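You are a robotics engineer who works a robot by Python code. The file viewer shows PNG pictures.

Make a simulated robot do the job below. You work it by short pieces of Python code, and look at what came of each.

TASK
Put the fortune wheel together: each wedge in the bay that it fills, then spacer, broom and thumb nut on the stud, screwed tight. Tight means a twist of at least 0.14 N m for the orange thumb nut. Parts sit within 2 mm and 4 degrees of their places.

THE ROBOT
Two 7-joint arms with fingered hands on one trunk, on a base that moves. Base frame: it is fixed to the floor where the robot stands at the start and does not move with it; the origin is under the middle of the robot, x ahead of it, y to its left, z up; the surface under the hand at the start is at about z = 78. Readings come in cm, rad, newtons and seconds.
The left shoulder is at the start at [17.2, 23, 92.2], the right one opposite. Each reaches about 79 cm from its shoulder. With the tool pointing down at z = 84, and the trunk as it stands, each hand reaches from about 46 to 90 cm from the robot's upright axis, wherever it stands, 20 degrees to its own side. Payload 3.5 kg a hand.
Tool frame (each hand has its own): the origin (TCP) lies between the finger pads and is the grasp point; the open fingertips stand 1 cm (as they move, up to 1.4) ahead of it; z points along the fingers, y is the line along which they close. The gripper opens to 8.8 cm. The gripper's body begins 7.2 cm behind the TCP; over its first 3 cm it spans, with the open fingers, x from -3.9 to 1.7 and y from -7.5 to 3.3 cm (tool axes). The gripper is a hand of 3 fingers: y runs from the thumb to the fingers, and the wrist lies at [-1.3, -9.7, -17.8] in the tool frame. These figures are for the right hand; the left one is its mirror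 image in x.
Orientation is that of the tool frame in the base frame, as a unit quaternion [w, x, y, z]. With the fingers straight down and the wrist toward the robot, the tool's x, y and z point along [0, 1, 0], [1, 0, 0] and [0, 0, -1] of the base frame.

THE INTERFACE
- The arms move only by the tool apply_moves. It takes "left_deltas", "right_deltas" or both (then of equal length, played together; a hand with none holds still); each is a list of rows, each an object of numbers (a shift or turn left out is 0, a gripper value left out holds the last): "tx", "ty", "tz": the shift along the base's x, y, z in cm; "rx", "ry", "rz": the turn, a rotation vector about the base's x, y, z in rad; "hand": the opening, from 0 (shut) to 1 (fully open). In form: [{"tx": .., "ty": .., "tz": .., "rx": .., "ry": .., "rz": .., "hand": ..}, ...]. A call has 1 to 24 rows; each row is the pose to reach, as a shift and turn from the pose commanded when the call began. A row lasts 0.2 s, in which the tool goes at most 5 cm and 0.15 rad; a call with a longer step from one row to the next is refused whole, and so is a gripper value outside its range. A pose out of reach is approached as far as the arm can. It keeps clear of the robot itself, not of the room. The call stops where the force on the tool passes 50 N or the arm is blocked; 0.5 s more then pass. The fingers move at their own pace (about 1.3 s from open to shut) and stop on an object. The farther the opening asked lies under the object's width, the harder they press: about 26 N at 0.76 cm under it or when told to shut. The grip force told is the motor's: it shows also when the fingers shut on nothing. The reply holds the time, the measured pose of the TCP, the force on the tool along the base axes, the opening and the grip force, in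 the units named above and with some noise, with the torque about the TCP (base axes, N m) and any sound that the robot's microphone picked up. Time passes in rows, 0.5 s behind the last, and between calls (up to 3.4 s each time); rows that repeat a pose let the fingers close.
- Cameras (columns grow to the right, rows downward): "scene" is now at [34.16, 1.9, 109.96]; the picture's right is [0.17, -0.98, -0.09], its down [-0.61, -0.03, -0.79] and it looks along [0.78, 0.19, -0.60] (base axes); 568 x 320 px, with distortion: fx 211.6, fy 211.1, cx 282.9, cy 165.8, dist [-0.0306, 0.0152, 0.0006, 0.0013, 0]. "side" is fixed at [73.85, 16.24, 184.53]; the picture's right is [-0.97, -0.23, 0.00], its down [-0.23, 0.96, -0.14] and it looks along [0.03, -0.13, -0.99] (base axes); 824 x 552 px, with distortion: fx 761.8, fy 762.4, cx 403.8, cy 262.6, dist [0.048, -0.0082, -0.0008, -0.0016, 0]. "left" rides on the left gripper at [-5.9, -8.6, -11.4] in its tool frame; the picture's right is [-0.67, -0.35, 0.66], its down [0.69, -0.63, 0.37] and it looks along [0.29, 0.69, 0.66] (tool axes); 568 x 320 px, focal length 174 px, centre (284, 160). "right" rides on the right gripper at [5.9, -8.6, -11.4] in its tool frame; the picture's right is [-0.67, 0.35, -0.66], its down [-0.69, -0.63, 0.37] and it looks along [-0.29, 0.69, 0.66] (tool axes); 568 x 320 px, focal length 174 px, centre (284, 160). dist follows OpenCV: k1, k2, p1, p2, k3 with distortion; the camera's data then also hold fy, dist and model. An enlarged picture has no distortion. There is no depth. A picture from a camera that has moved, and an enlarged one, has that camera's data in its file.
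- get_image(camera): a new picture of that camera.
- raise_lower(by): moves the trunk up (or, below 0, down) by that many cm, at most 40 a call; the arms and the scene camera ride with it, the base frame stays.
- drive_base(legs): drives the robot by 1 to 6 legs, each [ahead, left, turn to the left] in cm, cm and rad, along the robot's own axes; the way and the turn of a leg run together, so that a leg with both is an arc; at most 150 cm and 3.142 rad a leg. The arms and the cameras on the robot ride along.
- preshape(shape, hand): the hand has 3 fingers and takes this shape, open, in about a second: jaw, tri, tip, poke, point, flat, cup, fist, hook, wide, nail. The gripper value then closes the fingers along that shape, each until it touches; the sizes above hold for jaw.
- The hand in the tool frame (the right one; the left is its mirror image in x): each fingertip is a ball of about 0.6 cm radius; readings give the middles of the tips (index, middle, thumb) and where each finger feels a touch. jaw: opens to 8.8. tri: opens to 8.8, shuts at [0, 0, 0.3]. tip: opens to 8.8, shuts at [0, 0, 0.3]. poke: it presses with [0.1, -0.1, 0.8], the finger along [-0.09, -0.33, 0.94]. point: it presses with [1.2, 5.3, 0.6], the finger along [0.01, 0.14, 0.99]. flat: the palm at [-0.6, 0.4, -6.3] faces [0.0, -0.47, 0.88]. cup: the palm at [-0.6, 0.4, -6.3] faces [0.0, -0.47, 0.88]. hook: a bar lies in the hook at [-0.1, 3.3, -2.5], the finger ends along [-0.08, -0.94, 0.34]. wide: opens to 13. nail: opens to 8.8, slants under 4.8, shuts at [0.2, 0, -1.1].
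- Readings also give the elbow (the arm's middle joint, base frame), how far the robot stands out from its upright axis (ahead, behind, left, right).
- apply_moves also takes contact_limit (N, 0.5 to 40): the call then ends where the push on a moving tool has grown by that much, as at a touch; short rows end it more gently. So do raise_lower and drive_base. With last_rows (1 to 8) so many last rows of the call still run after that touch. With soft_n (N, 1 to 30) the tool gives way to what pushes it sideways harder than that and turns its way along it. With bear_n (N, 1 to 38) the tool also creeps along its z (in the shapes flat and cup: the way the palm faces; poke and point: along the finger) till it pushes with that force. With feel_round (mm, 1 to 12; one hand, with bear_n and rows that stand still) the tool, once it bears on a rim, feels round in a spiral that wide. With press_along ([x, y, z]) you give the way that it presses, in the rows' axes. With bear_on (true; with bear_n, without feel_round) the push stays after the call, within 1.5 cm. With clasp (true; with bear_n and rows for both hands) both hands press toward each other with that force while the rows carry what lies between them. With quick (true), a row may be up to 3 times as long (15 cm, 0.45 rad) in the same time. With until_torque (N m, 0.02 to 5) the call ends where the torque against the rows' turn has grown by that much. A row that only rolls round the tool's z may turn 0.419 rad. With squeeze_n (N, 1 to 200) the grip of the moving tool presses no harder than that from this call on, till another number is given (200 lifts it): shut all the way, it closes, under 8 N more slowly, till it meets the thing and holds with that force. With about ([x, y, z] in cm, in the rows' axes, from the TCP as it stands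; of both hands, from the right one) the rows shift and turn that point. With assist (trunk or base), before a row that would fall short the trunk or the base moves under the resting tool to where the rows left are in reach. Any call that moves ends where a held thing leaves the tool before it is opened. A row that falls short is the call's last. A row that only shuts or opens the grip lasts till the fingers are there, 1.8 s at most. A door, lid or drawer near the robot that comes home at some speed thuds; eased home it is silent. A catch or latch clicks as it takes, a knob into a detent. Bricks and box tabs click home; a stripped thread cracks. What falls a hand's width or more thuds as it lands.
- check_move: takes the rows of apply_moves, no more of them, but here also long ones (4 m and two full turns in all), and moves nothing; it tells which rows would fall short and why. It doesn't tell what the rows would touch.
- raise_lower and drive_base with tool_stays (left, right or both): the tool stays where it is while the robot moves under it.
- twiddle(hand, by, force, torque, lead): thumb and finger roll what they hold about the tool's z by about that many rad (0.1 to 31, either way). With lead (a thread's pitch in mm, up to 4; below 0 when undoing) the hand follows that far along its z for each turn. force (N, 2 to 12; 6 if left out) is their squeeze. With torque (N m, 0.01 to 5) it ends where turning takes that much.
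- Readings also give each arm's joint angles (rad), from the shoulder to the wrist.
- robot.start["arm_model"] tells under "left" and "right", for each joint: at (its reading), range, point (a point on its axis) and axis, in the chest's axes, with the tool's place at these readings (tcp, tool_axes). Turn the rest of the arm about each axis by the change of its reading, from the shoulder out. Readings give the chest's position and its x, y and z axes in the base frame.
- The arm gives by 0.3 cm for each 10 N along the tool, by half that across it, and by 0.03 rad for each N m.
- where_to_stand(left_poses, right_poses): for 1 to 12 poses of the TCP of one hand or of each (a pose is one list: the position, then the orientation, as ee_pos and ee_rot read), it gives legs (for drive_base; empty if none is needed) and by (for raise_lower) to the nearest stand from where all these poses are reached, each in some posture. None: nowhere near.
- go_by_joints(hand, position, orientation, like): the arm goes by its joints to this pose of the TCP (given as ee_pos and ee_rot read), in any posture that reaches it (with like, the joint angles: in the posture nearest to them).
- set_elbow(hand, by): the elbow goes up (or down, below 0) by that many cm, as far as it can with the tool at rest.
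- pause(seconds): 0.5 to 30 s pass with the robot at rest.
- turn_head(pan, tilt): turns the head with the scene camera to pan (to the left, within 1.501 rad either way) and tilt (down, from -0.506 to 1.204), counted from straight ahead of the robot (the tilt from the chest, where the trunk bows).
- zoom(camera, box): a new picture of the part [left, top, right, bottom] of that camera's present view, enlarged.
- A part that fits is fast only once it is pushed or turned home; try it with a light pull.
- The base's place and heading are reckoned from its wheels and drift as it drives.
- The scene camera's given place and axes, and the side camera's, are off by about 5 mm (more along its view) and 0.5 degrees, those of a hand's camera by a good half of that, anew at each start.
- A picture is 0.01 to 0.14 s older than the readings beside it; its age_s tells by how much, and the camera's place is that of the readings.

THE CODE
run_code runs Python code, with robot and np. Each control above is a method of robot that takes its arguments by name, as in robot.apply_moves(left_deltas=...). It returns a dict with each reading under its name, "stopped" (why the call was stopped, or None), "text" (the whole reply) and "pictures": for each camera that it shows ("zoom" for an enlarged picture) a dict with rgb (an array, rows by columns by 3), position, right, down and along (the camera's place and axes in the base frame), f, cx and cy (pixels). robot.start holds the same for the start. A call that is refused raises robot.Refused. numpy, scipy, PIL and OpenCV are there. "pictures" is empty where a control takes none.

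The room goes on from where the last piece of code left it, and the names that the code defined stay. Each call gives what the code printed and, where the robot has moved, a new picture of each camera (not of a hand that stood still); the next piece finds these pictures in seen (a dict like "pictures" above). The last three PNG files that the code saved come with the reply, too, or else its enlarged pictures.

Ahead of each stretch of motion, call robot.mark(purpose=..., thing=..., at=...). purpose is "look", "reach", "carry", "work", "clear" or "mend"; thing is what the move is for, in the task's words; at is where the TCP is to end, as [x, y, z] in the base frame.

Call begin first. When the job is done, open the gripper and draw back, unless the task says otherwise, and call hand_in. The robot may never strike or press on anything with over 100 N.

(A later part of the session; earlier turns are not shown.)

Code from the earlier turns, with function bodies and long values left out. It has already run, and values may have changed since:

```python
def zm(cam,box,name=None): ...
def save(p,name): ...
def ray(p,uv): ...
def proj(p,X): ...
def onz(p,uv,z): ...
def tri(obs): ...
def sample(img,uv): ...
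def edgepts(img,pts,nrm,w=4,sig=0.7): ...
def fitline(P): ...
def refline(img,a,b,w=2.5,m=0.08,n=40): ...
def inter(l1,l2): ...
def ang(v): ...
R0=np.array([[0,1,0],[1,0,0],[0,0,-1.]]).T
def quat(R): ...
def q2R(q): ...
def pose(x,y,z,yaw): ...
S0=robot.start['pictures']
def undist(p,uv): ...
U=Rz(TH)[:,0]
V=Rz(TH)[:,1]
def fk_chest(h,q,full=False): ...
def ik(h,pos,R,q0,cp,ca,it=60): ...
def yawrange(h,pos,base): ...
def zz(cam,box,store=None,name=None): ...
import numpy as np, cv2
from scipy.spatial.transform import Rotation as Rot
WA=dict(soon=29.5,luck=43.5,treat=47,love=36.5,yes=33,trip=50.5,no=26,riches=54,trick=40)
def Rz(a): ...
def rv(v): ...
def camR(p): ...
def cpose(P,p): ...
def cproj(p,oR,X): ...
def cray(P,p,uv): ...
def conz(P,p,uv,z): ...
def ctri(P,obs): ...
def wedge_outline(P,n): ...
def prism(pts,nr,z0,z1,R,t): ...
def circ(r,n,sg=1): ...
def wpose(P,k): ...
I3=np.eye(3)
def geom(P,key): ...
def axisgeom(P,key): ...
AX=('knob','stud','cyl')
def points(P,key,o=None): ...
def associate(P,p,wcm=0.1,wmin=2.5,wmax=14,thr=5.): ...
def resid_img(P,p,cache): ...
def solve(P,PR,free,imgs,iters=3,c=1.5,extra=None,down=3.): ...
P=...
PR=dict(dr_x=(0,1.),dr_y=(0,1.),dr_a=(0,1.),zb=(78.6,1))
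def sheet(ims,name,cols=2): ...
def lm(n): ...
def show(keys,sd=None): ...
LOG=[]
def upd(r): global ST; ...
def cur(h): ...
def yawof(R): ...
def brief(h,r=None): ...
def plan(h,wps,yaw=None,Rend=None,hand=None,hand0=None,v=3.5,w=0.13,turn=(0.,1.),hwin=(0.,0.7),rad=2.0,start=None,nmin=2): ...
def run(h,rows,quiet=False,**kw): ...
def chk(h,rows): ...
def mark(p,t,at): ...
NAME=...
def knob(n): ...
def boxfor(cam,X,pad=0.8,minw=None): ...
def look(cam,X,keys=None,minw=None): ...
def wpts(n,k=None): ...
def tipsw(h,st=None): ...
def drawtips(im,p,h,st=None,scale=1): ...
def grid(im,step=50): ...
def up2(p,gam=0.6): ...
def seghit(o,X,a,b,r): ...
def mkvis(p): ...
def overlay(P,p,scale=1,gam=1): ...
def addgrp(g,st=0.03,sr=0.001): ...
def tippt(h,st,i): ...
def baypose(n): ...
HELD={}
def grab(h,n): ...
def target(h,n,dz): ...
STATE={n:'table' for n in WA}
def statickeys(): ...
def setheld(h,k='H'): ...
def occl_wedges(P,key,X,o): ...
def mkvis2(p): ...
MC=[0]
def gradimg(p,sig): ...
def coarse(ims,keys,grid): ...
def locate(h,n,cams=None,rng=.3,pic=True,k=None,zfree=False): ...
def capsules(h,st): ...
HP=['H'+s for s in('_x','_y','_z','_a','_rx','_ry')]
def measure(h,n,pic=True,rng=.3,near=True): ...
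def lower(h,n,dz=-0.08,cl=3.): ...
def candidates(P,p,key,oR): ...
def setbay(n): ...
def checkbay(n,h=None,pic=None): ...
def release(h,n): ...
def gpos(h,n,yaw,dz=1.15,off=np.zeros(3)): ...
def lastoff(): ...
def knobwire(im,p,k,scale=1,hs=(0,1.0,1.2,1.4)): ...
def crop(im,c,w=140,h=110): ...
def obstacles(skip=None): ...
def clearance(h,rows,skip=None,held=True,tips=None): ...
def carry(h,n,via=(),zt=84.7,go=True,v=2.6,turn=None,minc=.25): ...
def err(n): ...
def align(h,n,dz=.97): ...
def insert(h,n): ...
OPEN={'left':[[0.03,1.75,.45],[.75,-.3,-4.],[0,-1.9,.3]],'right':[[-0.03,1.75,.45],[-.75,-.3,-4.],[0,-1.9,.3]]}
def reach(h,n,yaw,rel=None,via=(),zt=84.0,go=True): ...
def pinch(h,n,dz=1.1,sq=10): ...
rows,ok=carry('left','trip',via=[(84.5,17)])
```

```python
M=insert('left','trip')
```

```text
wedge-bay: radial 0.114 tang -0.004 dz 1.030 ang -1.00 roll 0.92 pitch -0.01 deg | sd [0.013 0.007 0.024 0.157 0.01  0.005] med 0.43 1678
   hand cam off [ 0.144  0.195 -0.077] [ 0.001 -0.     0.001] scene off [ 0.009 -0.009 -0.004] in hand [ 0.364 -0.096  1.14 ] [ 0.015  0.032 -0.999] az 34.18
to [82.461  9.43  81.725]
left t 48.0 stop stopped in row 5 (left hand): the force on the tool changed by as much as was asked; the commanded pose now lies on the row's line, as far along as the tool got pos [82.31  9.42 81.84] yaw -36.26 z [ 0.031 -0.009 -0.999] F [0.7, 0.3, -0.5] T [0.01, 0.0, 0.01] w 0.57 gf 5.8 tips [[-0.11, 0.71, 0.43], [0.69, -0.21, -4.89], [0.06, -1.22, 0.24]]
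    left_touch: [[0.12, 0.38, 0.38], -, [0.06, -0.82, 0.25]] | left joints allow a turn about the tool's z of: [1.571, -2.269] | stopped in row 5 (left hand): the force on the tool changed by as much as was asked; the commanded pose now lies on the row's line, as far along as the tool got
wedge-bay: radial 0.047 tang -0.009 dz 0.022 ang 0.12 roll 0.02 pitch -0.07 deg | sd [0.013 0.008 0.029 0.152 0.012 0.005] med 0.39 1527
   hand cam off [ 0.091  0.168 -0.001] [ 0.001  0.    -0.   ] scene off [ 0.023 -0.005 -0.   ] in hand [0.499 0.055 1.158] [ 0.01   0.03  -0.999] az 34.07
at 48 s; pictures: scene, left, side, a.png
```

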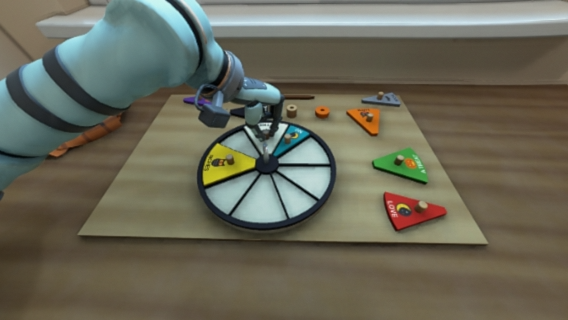

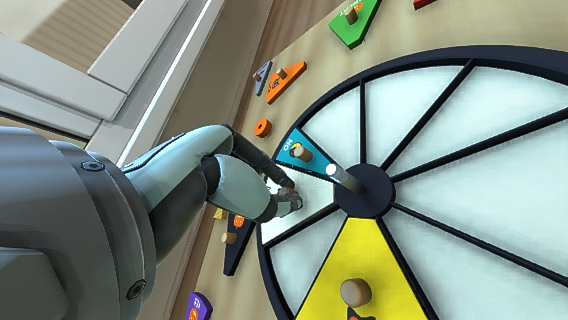

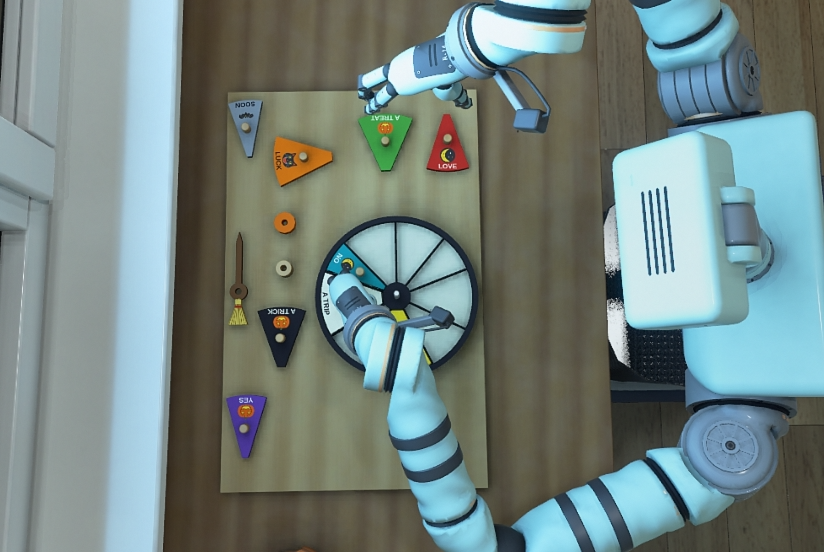

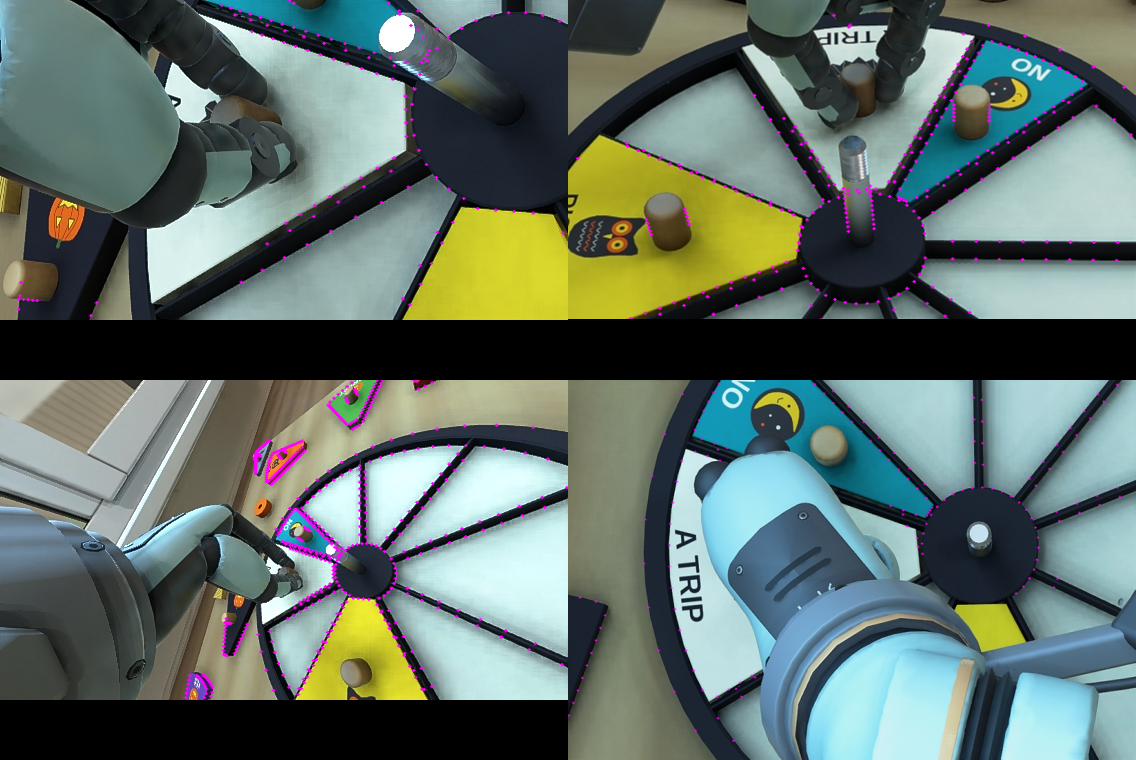

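```python
for uv in[(113,133),(60,215),(487,93)]:
    X=onz(S0['scene'],undist(S0['scene'],uv),78.2);print('wall foot u,v',X@U,X@V)
print('elbow v so far',max(np.array(l['left_elbow'])@V for l in LOG))
def rowsto(h,poses):
    p,R=cur(h);rows=[];y0=yawof(R)
    for pos,yw in poses:
        r=Rot.from_matrix(Rz(yw)@R0@R.T).as_rotvec();rows.append(dict(zip(('tx','ty','tz','rx','ry','rz'),[float(x) for x in(*(np.array(pos)-p),*r)])))
    return rows
g=gpos('left','yes',-55);b=baypose('yes')[1]+[0,0,1.2];p,R=cur('left')
for y in(-60,-55,-50):
    print(y,robot.check_move(left_deltas=rowsto('left',[(p+[0,0,2],-36),(g+[0,0,3.5],y),(g,y),(g+[0,0,4],y),((g+b)/2+[0,0,3.5],y+68),(b+[0,0,3],y+136),(b,y+136)]))['text'])
```

```text
wall foot u,v 108.48517147309515 55.24716582825169
wall foot u,v 67.292921386582 43.19746719718591
wall foot u,v 105.64097351532997 -84.92956300549699
elbow v so far 36.75809261651948
-60 left hand would fall short: row 2, 3, 4 (row 2: the arm is stretched; short by 1.5 cm and 0.017 rad; another posture of the arm reaches the last pose; with assist the robot looks for a place from which the rows are in reach)
left fingertips at the last pose, as now bent (base frame): [[80.2, 13.8, 81.5], [79.2, 13.1, 86.8], [79.5, 12.0, 81.7]]
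-55 left hand would fall short: row 2, 4 (row 2: the arm is stretched; short by 0.6 cm and 0.0 rad; another posture of the arm reaches the last pose; with assist the robot looks for a place from which the rows are in reach)
left fingertips at the last pose, as now bent (base frame): [[80.1, 13.8, 81.5], [79.2, 13.0, 86.8], [79.6, 11.9, 81.7]]
-50 every row is in reach
left fingertips at the last pose, as now bent (base frame): [[80.1, 13.8, 81.5], [79.2, 12.9, 86.8], [79.7, 11.9, 81.7]]
at 48 s; pictures: scene, side
```

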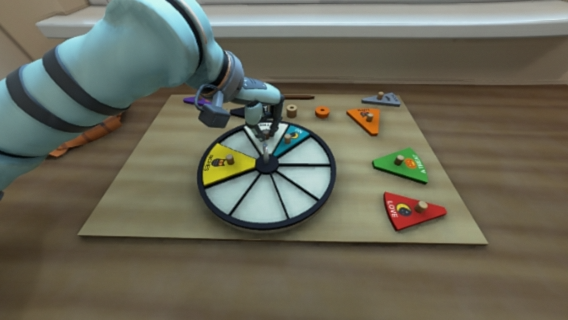

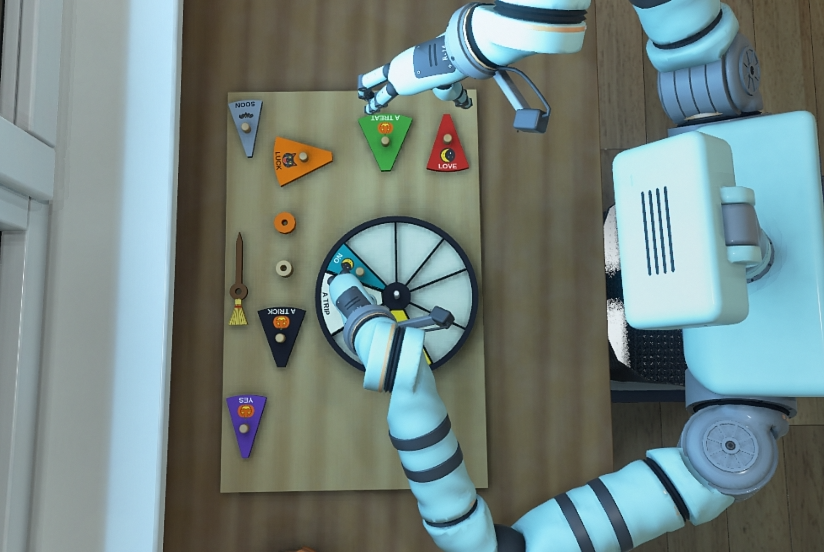

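```python
for uv in[(3,226)]:
    X=onz(S0['scene'],undist(S0['scene'],uv),78.2);print('wall foot u,v',X@U,X@V)
for ye in(88,92,96,102):
    y=-48
    print(ye,robot.check_move(left_deltas=rowsto('left',[(p+[0,0,2],-36),(g+[0,0,3.5],y),(g,y),(g+[0,0,4],y),((g+b)/2+[0,0,3.5],y+68),(b+[0,0,3],ye),(b,ye)]))['text'].split('\n')[0])
rows,ok=reach('left','yes',-48,rel='trip')
if ok:
    I=checkbay('trip',pic='b.png');M=locate('left','yes',rng=0)
```

```text
wall foot u,v 66.07485577530151 53.918401015406026
88 every row is in reach
92 every row is in reach
96 every row is in reach
102 left hand would fall short: row 6, 7 (row 6: joint 5, 7 at its end (1 is at the shoulder); short by 0.5 cm and 0.07 rad; another posture of the arm reaches the last pose; with assist the robot looks for a place from which the rows are in reach)
11 rows {'hand-wheel': 0.41, 'hand-trip': 0.59, 'hand-yes': 0.83, 'hand-no': 1.57, 'hand-stud': 2.7}
left t 52.4 stop None pos [92.75 29.94 82.26] yaw -48.06 z [ 0.004  0.001 -1.   ] F [0.7, 0.9, -1.1] T [0.02, 0.01, -0.04] w 2.37 gf 0.1 tips [[0.04, 1.74, 0.34], [0.75, -0.32, -3.99], [-0.01, -1.68, 0.19]]
    left joints allow a turn about the tool's z of: [0.0, -2.443]
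   hover target [92.624 29.798 82.198]
trip in bay: radial 0.056 tang 0.037 dz -0.009 ang -0.07 roll -0.01 pitch -0.19 sd [0.01  0.007 0.02  0.134 0.006 0.005]
yes_x=92.627(0.009) yes_y=29.829(0.013) yes_a=-75.380(0.142)
   hand cam off [0.058 0.167 0.006] [ 0.001 -0.     0.002] med 0.43
at 52 s; pictures: scene, left, side, b.png, a.png
```

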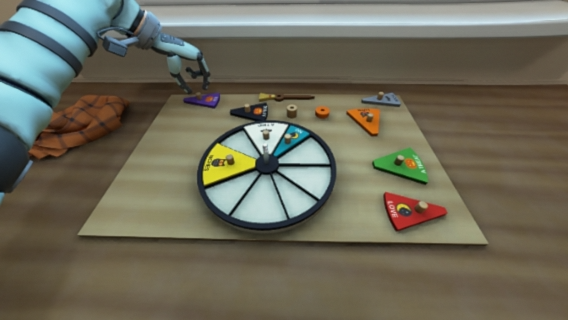

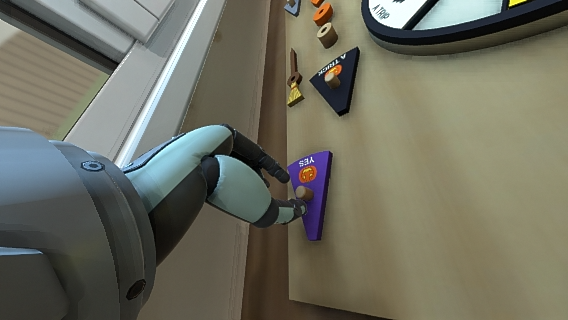

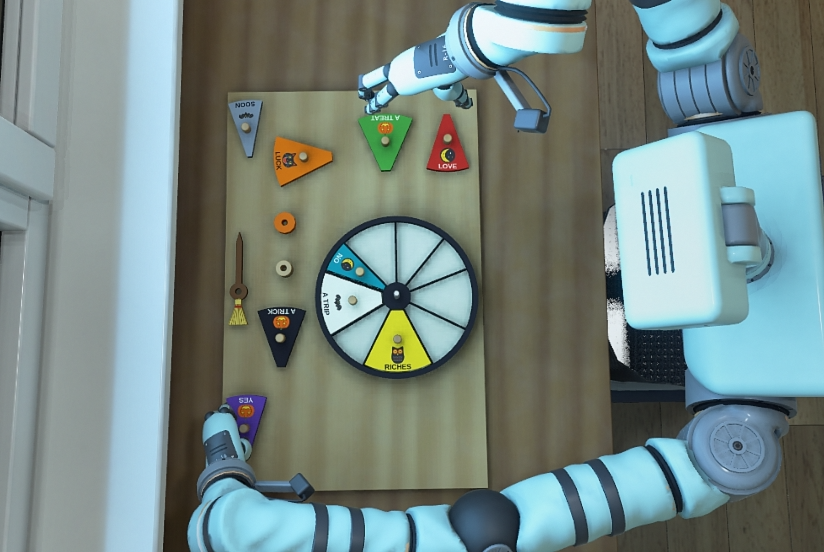

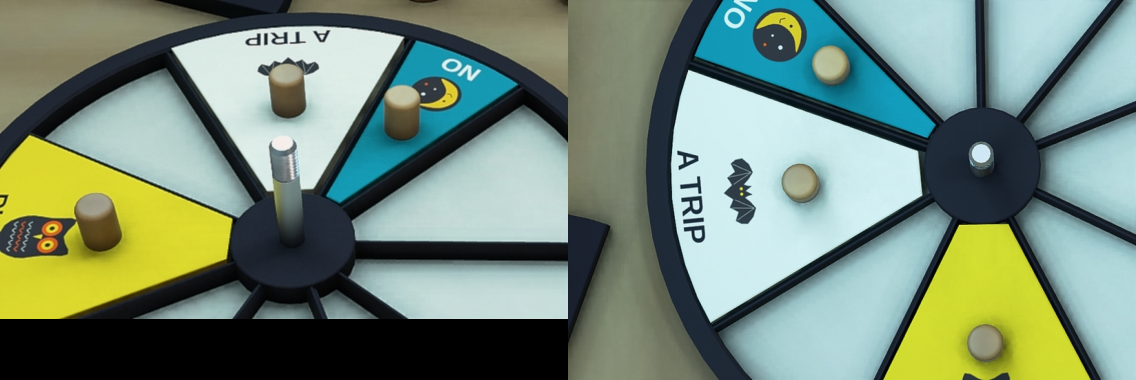

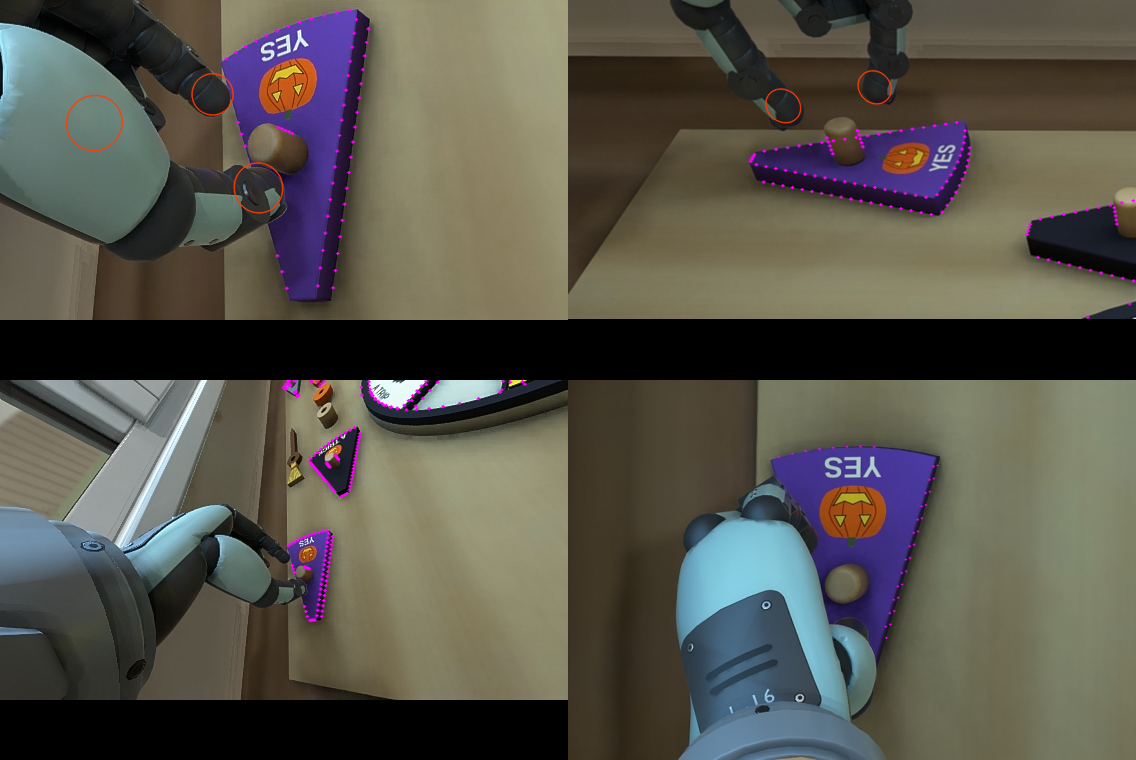

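```python
def intool(h,X):
    g='mh%d'%max(i for i in range(MC[0]+1) if 'mh%d_t0'%i in P);p,R=cur(h)
    cam=p+R@np.array([-5.9 if h=='left' else 5.9,-8.6,-11.4]);dR=rv([P[g+'_r%d'%i] for i in range(3)])
    pt=cam+np.array([P[g+'_t%d'%i] for i in range(3)])+dR@(p-cam);return (dR@R).T@(X-pt)
AIM=dict(left=np.array([0.,-0.03]),right=np.array([0.,-0.03]))
def pinch(h,n,dz=1.22,sq=10):
    p,R=cur(h);k=intool(h,knob(n));d=R@np.r_[k[:2]-AIM[h],0];d[2]=knob(n)[2]+dz-p[2]
    rr=Rot.from_matrix(Rz(yawof(R))@R0@R.T).as_rotvec();rr=dict(rx=float(rr[0]),ry=float(rr[1]))
    rows=[dict(tx=float(d[0]),ty=float(d[1]),tz=float(d[2]*f),**rr) for f in(.25,.6,.88,1.)]
    r=run(h,rows,contact_limit=3.5,quiet=True)
    locate(h,n,rng=0,pic=False);p,R=cur(h);k=intool(h,knob(n));print('at grasp: knob in tool',k,r['stopped'],r[h+'_wrist_force'])
    if k[2]>1.65: print('too high');return False
    d=R@np.r_[k[:2]-AIM[h],0];d[2]=0
    if k[2]<1.17: d[2]=1.25-k[2]
    if k[2]>1.38: d[2]=1.28-k[2]
    c=dict(tx=float(d[0]),ty=float(d[1]),tz=float(d[2]))
    need=abs(k[0]-AIM[h][0])>.1 or abs(k[1]-AIM[h][1])>.25 or d[2]!=0
    r=run(h,[c,dict(hand=0.,**c)] if need else [dict(hand=0.)],squeeze_n=sq)
    grab(h,n);STATE[n]='hand'
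    measure(h,n,near=False,rng=.225)
    t=intool(h,wpose(P,'H')[1]);good=r[h+'_grip_width']>.4 and r[h+'_grasp_force']>3.5 and abs(t[0])<.28 and t[2]<1.45
    print('knob in tool',t,'good' if good else 'CHECK');return good
if pinch('left','yes'):
    rows,ok=carry('left','yes',via=[(84,20)],go=False,turn=(.08,.9))
```

```text
yes_x=92.619(0.011) yes_y=29.820(0.014) yes_a=-75.278(0.172)
   hand cam off [0.128 0.19  0.009] [ 0.003 -0.001  0.002] med 0.46
at grasp: knob in tool [-0.003  0.047  1.199] None [-0.4, -0.2, -0.1]
left t 55.1 stop None pos [92.39 29.59 80.67] yaw -47.95 z [-0.003  0.001 -1.   ] F [0.6, -0.4, 0.0] T [0.01, 0.0, 0.01] w 0.84 gf 4.4 tips [[-0.11, 0.97, 0.33], [0.68, -0.37, -4.4], [0.0, -1.05, 0.14]]
    left_mean force: [-0.16, -0.07, 0.34] | left_touch: [[0.1, 0.6, 0.27], -, [0.08, -0.55, 0.25]] | right_mean force: [0.15, 0.05, 0.02] | left joints allow a turn about the tool's z of: [0.0, -2.443]
wedge-bay: radial 20.863 tang -3.433 dz -1.192 ang -138.20 roll -0.11 pitch -0.42 deg | sd [0.016 0.016 0.023 0.236 0.004 0.006] med 0.45 1087
   hand cam off [ 0.148  0.196 -0.001] [ 0.002 -0.001  0.002] scene off [ 0.    -0.008  0.009] in hand [0.437 0.285 1.192] [-0.009 -0.002 -1.   ] az 118.96
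knob in tool [0.16  0.352 1.194] good
22 rows; end yaw 90.3 {'held-wheel': 0.26, 'hand-wheel': 1.34, 'held-stud': 1.65, 'hand-trip': 1.87, 'held-trip': 2.15}
at 55 s; pictures: scene, left, side, a.png
```

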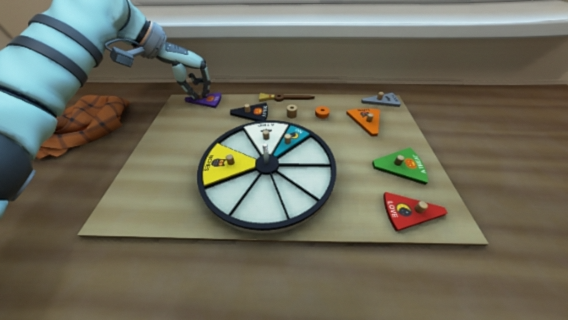

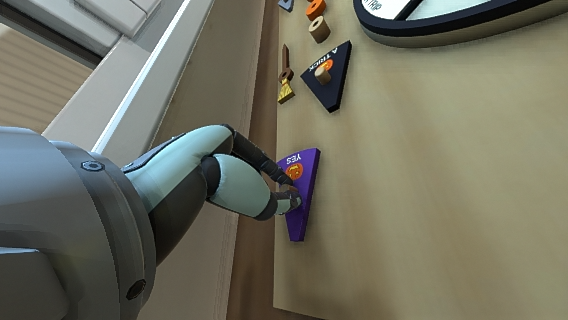

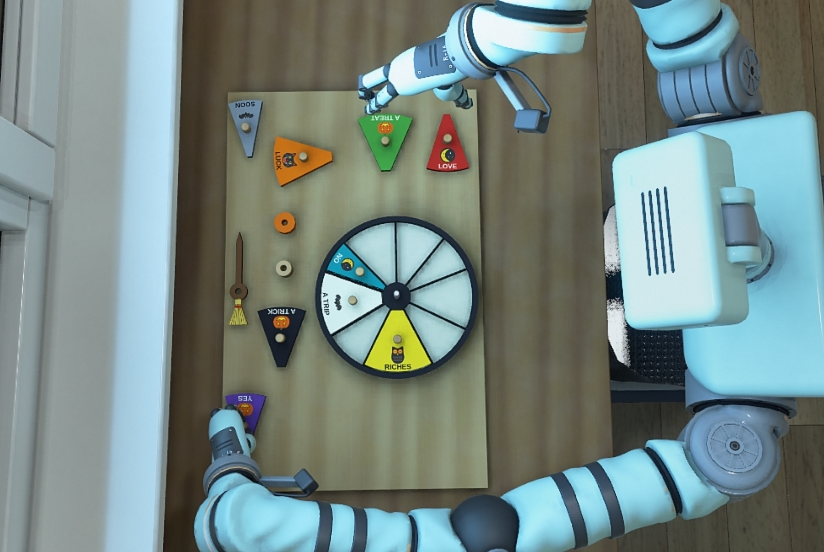

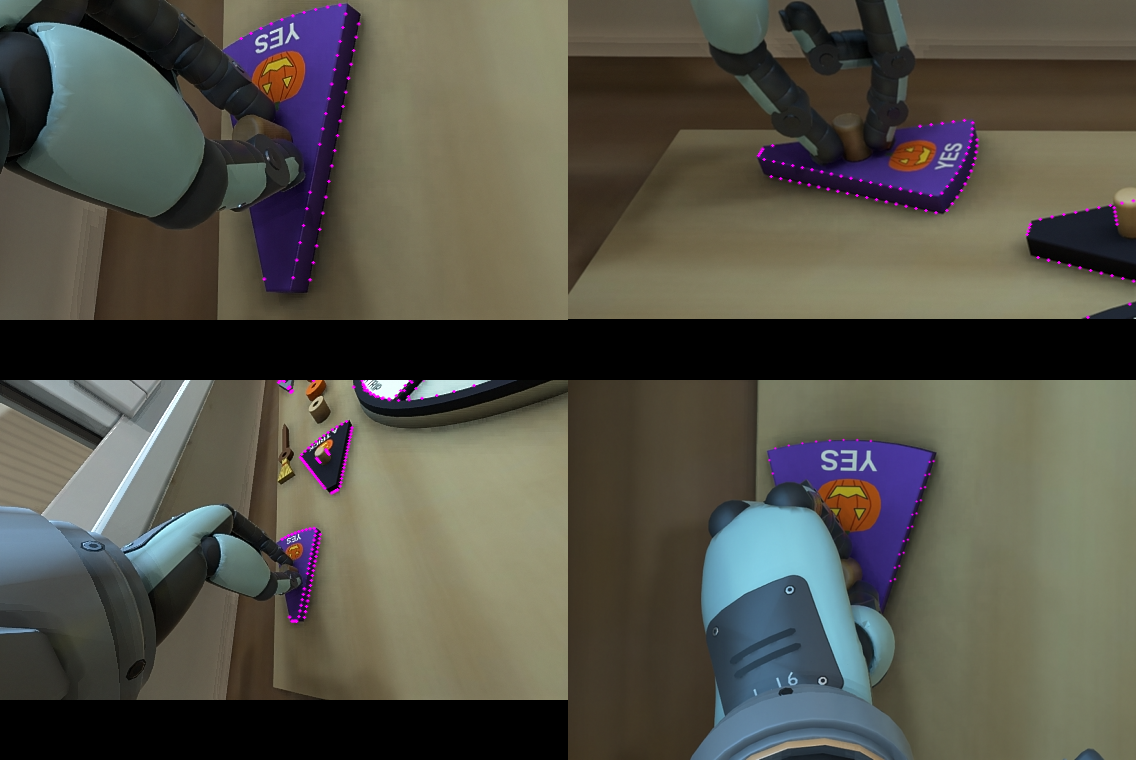

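```python
rows,ok=carry('left','yes',via=[(84,20)],turn=(.08,.9))
if ok: M=measure('left','yes',rng=.3)
```

```text
22 rows; end yaw 90.3 {'held-wheel': 0.26, 'hand-wheel': 1.34, 'held-stud': 1.65, 'hand-trip': 1.87, 'held-trip': 2.15}
left t 60.3 stop stopped in row 22 (left hand): the held thing left the tool; the commanded pose is now the measured one pos [80.08 12.56 82.93] yaw 90.11 z [ 0.006 -0.002 -1.   ] F [-0.1, -0.7, -0.5] T [-0.01, 0.03, -0.01] w 0.0 gf 6.3 tips [[-0.1, 0.45, 0.39], [0.88, -0.27, -4.01], [0.01, -0.53, 0.27]]
    left joints allow a turn about the tool's z of: [3.491, 0.0] | stopped in row 22 (left hand): the held thing left the tool; the commanded pose is now the measured one
at 60 s; pictures: scene, left, side
```

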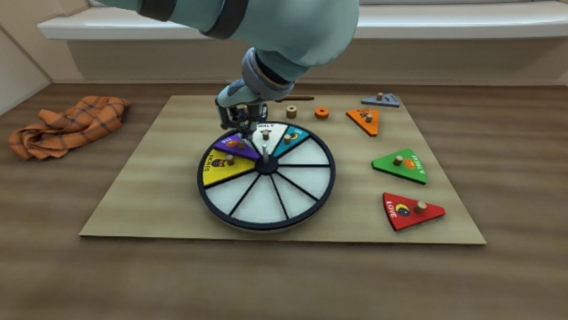

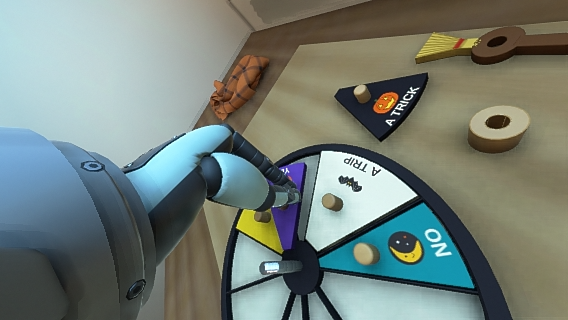

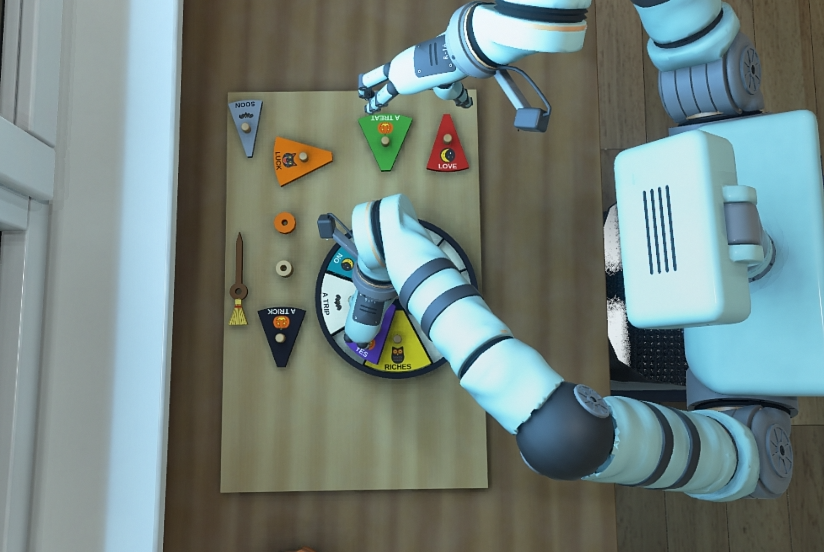

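```python
X=wpts('yes','yes')-knob('yes')+baypose('yes')[1]
c0=baypose('yes')[1];bx=np.array([c0+[a,b,z] for a in(-5,5) for b in(-5,5) for z in(0,1)])
D1=look('left',bx);D2=look('scene',bx);D3=look('side',bx)
sheet([grid(up2(D1,.7)),grid(up2(D2,.7))],'a.png',1);save(D3,'b.png')
```

```text
at 63 s; pictures: a.png, b.png
```

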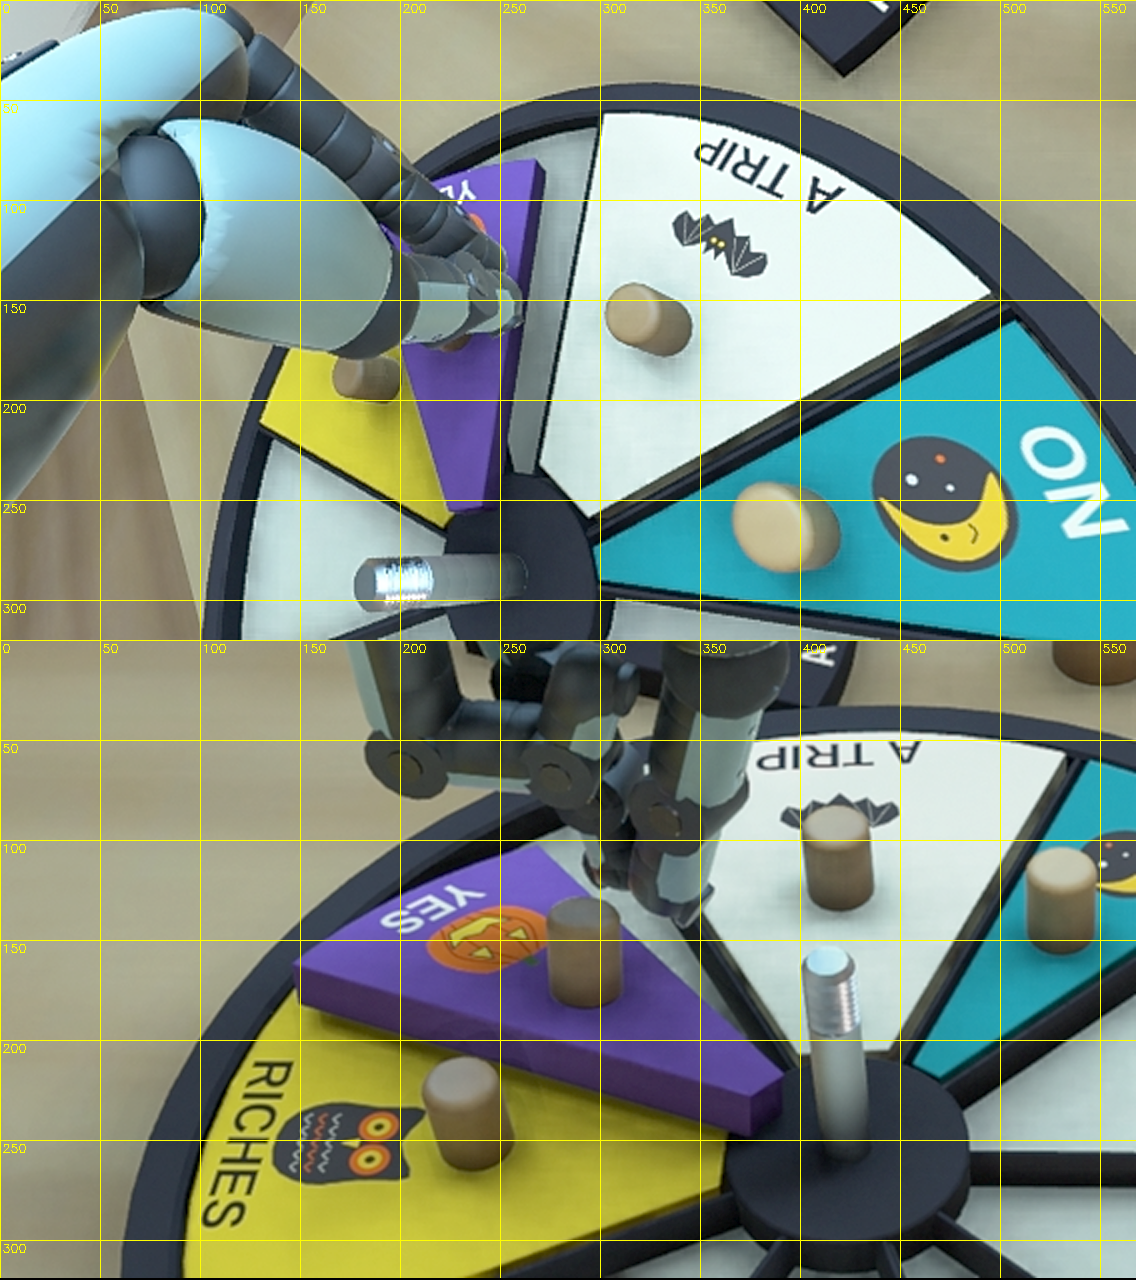

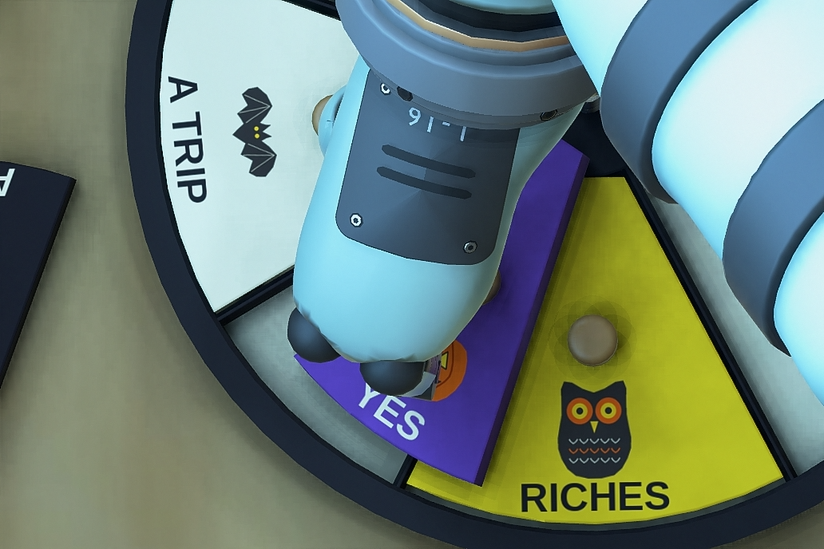

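```python
def wcorner(n,k,which):
    def f(P):
        a=np.radians(WA[n]/2);h=P['wh'];c,s=np.cos(a),np.sin(a);t=(P[n+'_in']-h*s)/c if which[0]=='i' else np.sqrt(P['wro']**2-h*h)
        R,tt=wpose(P,k);return tt+R@np.array([t*c+h*s-P['wrk'],(t*s-h*c)*(1 if which[1]=='+' else -1),0])
    return f
setheld('left')
D2['pts']=[(wcorner('yes','H','o+'),(146,161),.5),(wcorner('yes','H','o-'),(268,102),.5),(wcorner('yes','H','i+'),(374,229),.5),(wcorner('yes','H','i-'),(393,216),.5),(lm('H'),(292,137),1)]
D1['pts']=[(wcorner('yes','H','o-'),(265,80),.5),(wcorner('yes','H','i-'),(240,254),.5),(wcorner('yes','H','i+'),(225,255),.5)]
D3['pts']=[(wcorner('yes','H','o+'),(476,483),.5),(wcorner('yes','H','o-'),(294,356),.5)]
for q in(D1,D2,D3): q['_as']=[]
for k in HP: PR.pop(k,None)
for it in range(5): sd,r=solve(P,PR,HP,[D1,D2,D3],c=50)
show(HP);print(r*.5)
p,R=cur('left');Rw,tw=wpose(P,'H');HELD['left'].update(R=R.T@Rw,t=R.T@(tw-p))
M=measure('left','yes',rng=0)
Rw,tw=wpose(P,'H');print(tw,Rw[:,2],intool('left',tw),intool('left',tw+1.45*Rw[:,2]))
```

```text
H_x=78.456 H_y=12.780 H_z=81.491 H_a=69.285 H_rx=0.034 H_ry=0.216
[ 3.887 -0.599  2.336  2.915  0.486  4.505 -1.447  0.387 -0.501 -1.438  0.137 -1.831 -2.113  0.18  -0.934 -0.542 -0.578  1.382  0.579  0.661]
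wedge-bay: radial -0.878 tang 1.072 dz 0.744 ang 7.90 roll 12.29 pitch 4.34 deg | sd [0.006 0.009 0.011 0.141 0.003 0.006] med 0.41 1356
   hand cam off [ 0.139 -0.233  0.042] [-0.001 -0.001  0.001] scene off [ 0.021 -0.004 -0.002] in hand [1.581 0.215 1.508] [-0.228 -0.039 -0.973] az 110.62
[78.508 12.768 81.412] [ 0.223 -0.036  0.974] [1.721 0.466 1.536] [1.389 0.408 0.126]
at 67 s; pictures: a.png
```

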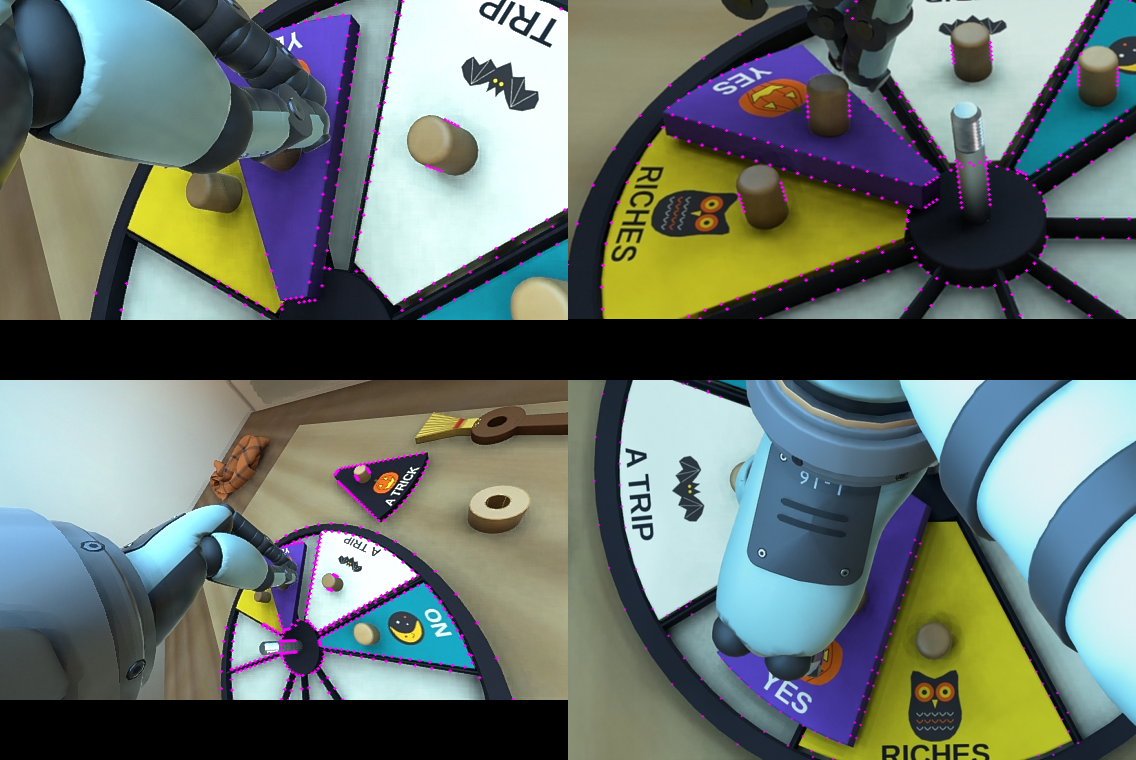

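```python
AIM=dict(left=np.array([-0.12,0.1]),right=np.array([0.1,0.05]))
def truepose(h):
    g='mh%d'%max(i for i in range(MC[0]+1) if 'mh%d_t0'%i in P);p,R=cur(h)
    cam=p+R@np.array([-5.9 if h=='left' else 5.9,-8.6,-11.4]);dR=rv([P[g+'_r%d'%i] for i in range(3)])
    return cam+np.array([P[g+'_t%d'%i] for i in range(3)])+dR@(p-cam),dR@R
def mkrow(d,r=(0,0,0),**kw): return dict(zip(('tx','ty','tz','rx','ry','rz'),[round(float(x),4) for x in(*d,*r)]),**kw)
pt,Rt=truepose('left');ax=Rw[:,2]
rr=np.cross(Rt[:,2],-ax);rr=rr/np.linalg.norm(rr)*np.arcsin(np.linalg.norm(rr));Rd=rv(rr)@Rt
pd=tw-Rd@np.r_[AIM['left'],1.27];d=pd-pt;print(d,rr)
rows=[dict(hand=.27),mkrow(d*.2+ax*.15,rr*.25),mkrow(d*.6+ax*.3,rr*.65),mkrow(d+ax*.3,rr),mkrow(d,rr)]
c=robot.check_move(left_deltas=rows)['text'];print(c)
STATE['yes']='hand';print(clearance('left',rows,held=False,tips=OPEN['left']))
if c.startswith('every'):
    mark('mend',NAME['yes'],pd);run('left',rows,contact_limit=3)
    p,R=cur('left');HELD['left'].update(R=R.T@Rw,t=R.T@(tw-p))
    M=measure('left','yes',rng=0);Rw,tw=wpose(P,'H');print(intool('left',tw),intool('left',tw+1.0*Rw[:,2]))
```

```text
[-1.546  0.31  -0.288] [ 0.039  0.231 -0.   ]
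every row is in reach
left fingertips at the last pose, as now bent (base frame): [[78.9, 13.2, 82.3], [79.0, 12.5, 86.8], [78.5, 12.6, 82.4]]
{'hand-wheel': 0.89, 'hand-stud': 1.55, 'hand-trip': 1.57, 'hand-riches': 1.98, 'hand-no': 3.74}
left t 70.2 stop None pos [79.02 13.02 82.55] yaw 89.43 z [-0.209  0.038 -0.977] F [-0.1, 0.0, 0.2] T [0.0, -0.02, 0.0] w 2.28 gf 0.1 tips [[0.01, 1.72, 0.46], [0.72, -0.29, -3.92], [0.03, -1.92, 0.22]]
    left joints allow a turn about the tool's z of: [3.316, 0.0]
wedge-bay: radial -0.879 tang 1.073 dz 0.750 ang 7.93 roll 12.02 pitch 4.24 deg | sd [0.009 0.01  0.015 0.208 0.004 0.006] med 0.56 1234
   hand cam off [ 0.17  -0.124 -0.024] [-0.002 -0.002 -0.001] scene off [ 0.015 -0.004 -0.003] in hand [ 0.266 -0.299  1.203] [-0.009  0.003 -1.   ] az 110.45
[ 0.469 -0.155  1.19 ] [ 0.458 -0.155  0.19 ]
at 70 s; pictures: scene, left, side, a.png
```

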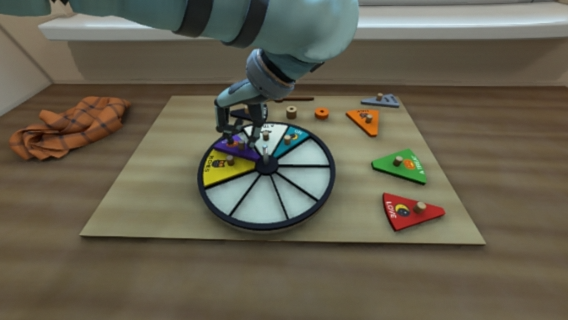

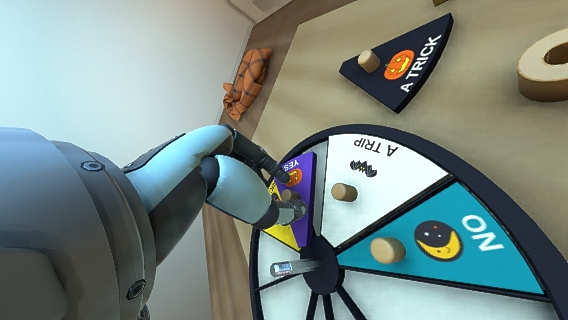

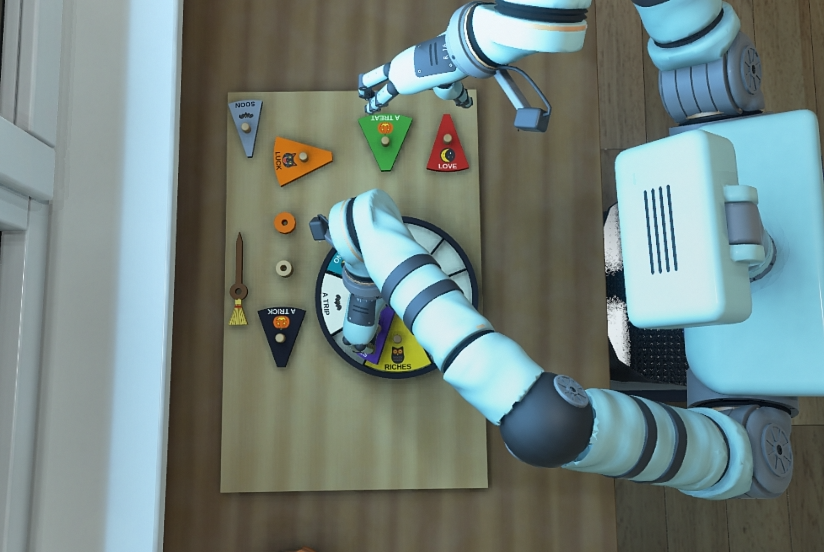

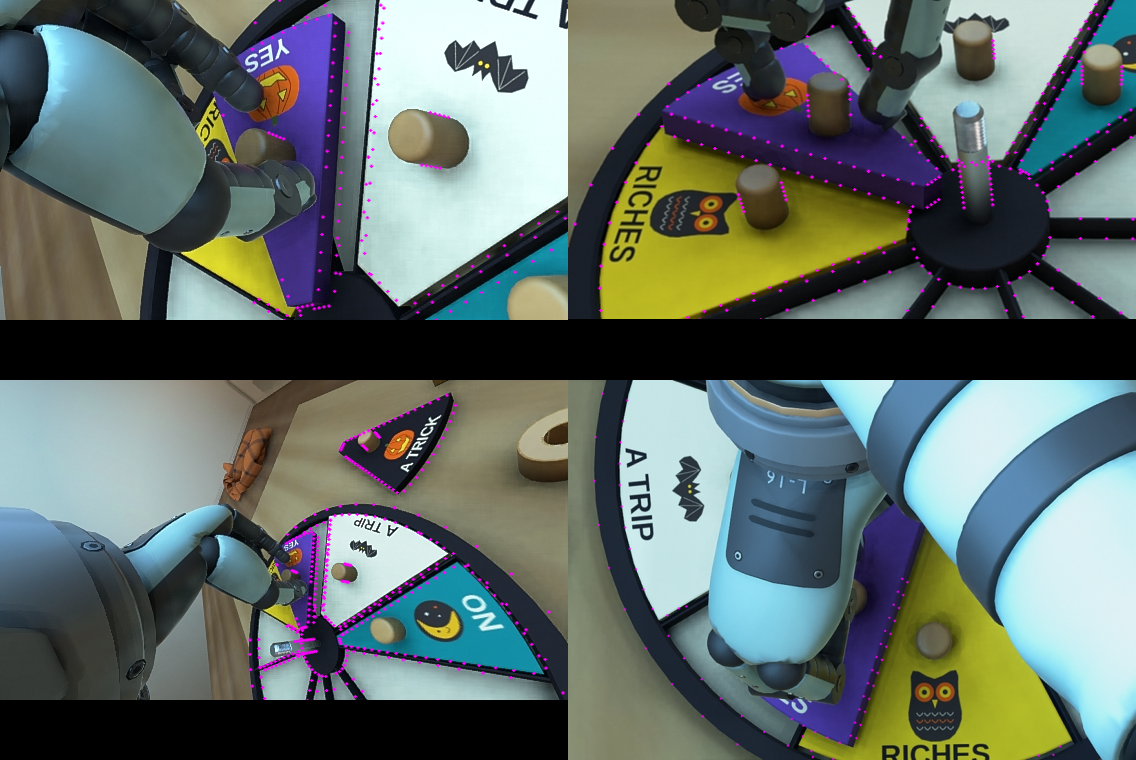

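```python
def coarse_cam(ims,g,keys,rng=.36):
    import itertools
    names=[g+'_t%d'%i for i in range(3)];prep=[]
    for p in ims:
        oR=cpose(P,p);H,W=p['rgb'].shape[:2]
        for key in keys:
            if key[0] in AX: continue
            X,tan,vis,sep=candidates(P,p,key,oR);u=cproj(p,oR,X);dep=(X-oR[0])@oR[1][:,2]
            vis=vis&p['vis'](P,key,X,oR[0])&(u[:,0]>8)&(u[:,0]<W-8)&(u[:,1]>8)&(u[:,1]<H-8)&(dep>3)
            if vis.sum()<2: continue
            d=cproj(p,oR,X+.01*tan)-u;d/=np.linalg.norm(d,axis=1)[:,None];nn=(d[:,::-1]*[-1,1])[vis]
            J=np.array([(cproj(p,(oR[0]+1e-3*I3[i],oR[1]),X)-u)[vis]/1e-3 for i in range(3)])
            sig=float(np.clip(round(0.04*p['f']/16,1),1,3));prep.append((gradimg(p,sig),u[vis],nn,J,sig,H,W))
    a=np.arange(-rng,rng+.01,.06);G=np.array(list(itertools.product(a,a,a)));S=np.zeros(len(G))
    for (gx,gy),u,nn,J,sig,H,W in prep:
        uu=u[None]+np.einsum('gk,knd->gnd',G,J);ix=np.clip(uu[...,0].round().astype(int),0,W-1);iy=np.clip(uu[...,1].round().astype(int),0,H-1)
        S+=np.minimum(np.linalg.norm(gx[iy,ix]*nn[None,:,0,None]+gy[iy,ix]*nn[None,:,1,None],axis=2)*sig,1.2).sum(1)
    b=G[S.argmax()]
    for k,x in zip(names,b): P[k]+=x
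    return b
def measure(h,n,pic=True,rng=.3,near=True,keep=False):
    if not keep: setheld(h)
    K=statickeys()+[('w',n,'H'),('knob',n,'H')];X=wpts(n,'H');hub=points(P,('hub',)) if near else X;rim=points(P,('rim_out',))
    hc=look(h,X,K);hw=look(h,np.vstack([X,rim]),K)
    sc=look('scene',np.vstack([X,hub]),K);sw=look('scene',np.vstack([X,rim]),K);sd_=look('side',np.vstack([X,hub]),K)
    MC[0]+=1;gh,gs='mh%d'%MC[0],'ms%d'%MC[0];fr=addgrp(gh,.15,.003)+addgrp(gs,.05,.001)
    hc['grp']=hw['grp']=gh;sc['grp']=sw['grp']=gs;ims=[hc,hw,sc,sw,sd_]
    for k,s in zip(HP,(.3,.3,.2,3,.1,.1)): PR[k]=(P[k],s)
    for p in ims: mkvis2(p)
    coarse_cam([hc,hw],gh,statickeys())
    if rng>0:
        HKs=[('w',n,'H')];g=np.arange(-rng,rng+.01,.075)
        b=coarse(ims,HKs,dict(H_x=g,H_y=g,H_a=np.arange(-6,6.1,1.5),H_z=np.array([-.1,0,.1]),H_rx=np.array([-.04,0,.04]),H_ry=np.array([-.04,0,.04])))
    for w in(.2,.15,.1,.08):
        for p in ims: associate(P,p,w)
        sd,r=solve(P,PR,fr+HP,ims,c=2 if w>.15 else 1.2)
    a,t=baypose(n);Rw,tw=wpose(P,'H');e=Rz(a).T@(tw-t);tl=Rz(a).T@np.degrees([P['H_rx'],P['H_ry'],0])
    print('wedge-bay: radial %.3f tang %.3f dz %.3f ang %.2f roll %.2f pitch %.2f deg'%(*e,(P['H_a']-a+180)%360-180,tl[0],tl[1]),'med',[round(float(np.median(np.abs(resid_img(P,q,{})))),2) if q['_as'] else None for q in ims])
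    p,R=cur(h);HELD[h].update(R=R.T@Rw,t=R.T@(tw-p))
    print('   hand cam off',np.array([P[gh+'_t%d'%i] for i in range(3)]),np.array([P[gh+'_r%d'%i] for i in range(3)]),'knob in tool',intool(h,tw),HELD[h]['R'][:,2],'az %.2f'%ang(HELD[h]['R'][:,0]))
    if pic: sheet([overlay(P,hc),overlay(P,sc),overlay(P,hw),cv2.resize(overlay(P,sd_),(568,380),interpolation=cv2.INTER_AREA)],'a.png')
    return ims
q=robot.get_image(camera='left')['pictures']['left'];p,R=cur('left');print(q['position'],p+R@[-5.9,-8.6,-11.4])
M=measure('left','yes',rng=0,keep=True)
```

```text
[86.88  4.2  92.28] [87.084  3.977 92.138]
wedge-bay: radial -0.877 tang 1.069 dz 0.736 ang 7.92 roll 12.23 pitch 4.33 deg med [0.42, 0.37, 0.39, 0.36, 0.36]
   hand cam off [ 0.265 -0.245 -0.116] [-0.001 -0.    -0.   ] knob in tool [ 0.546 -0.045  1.161] [-0.013  0.003 -1.   ] az 110.47
at 70 s; pictures: a.png
```

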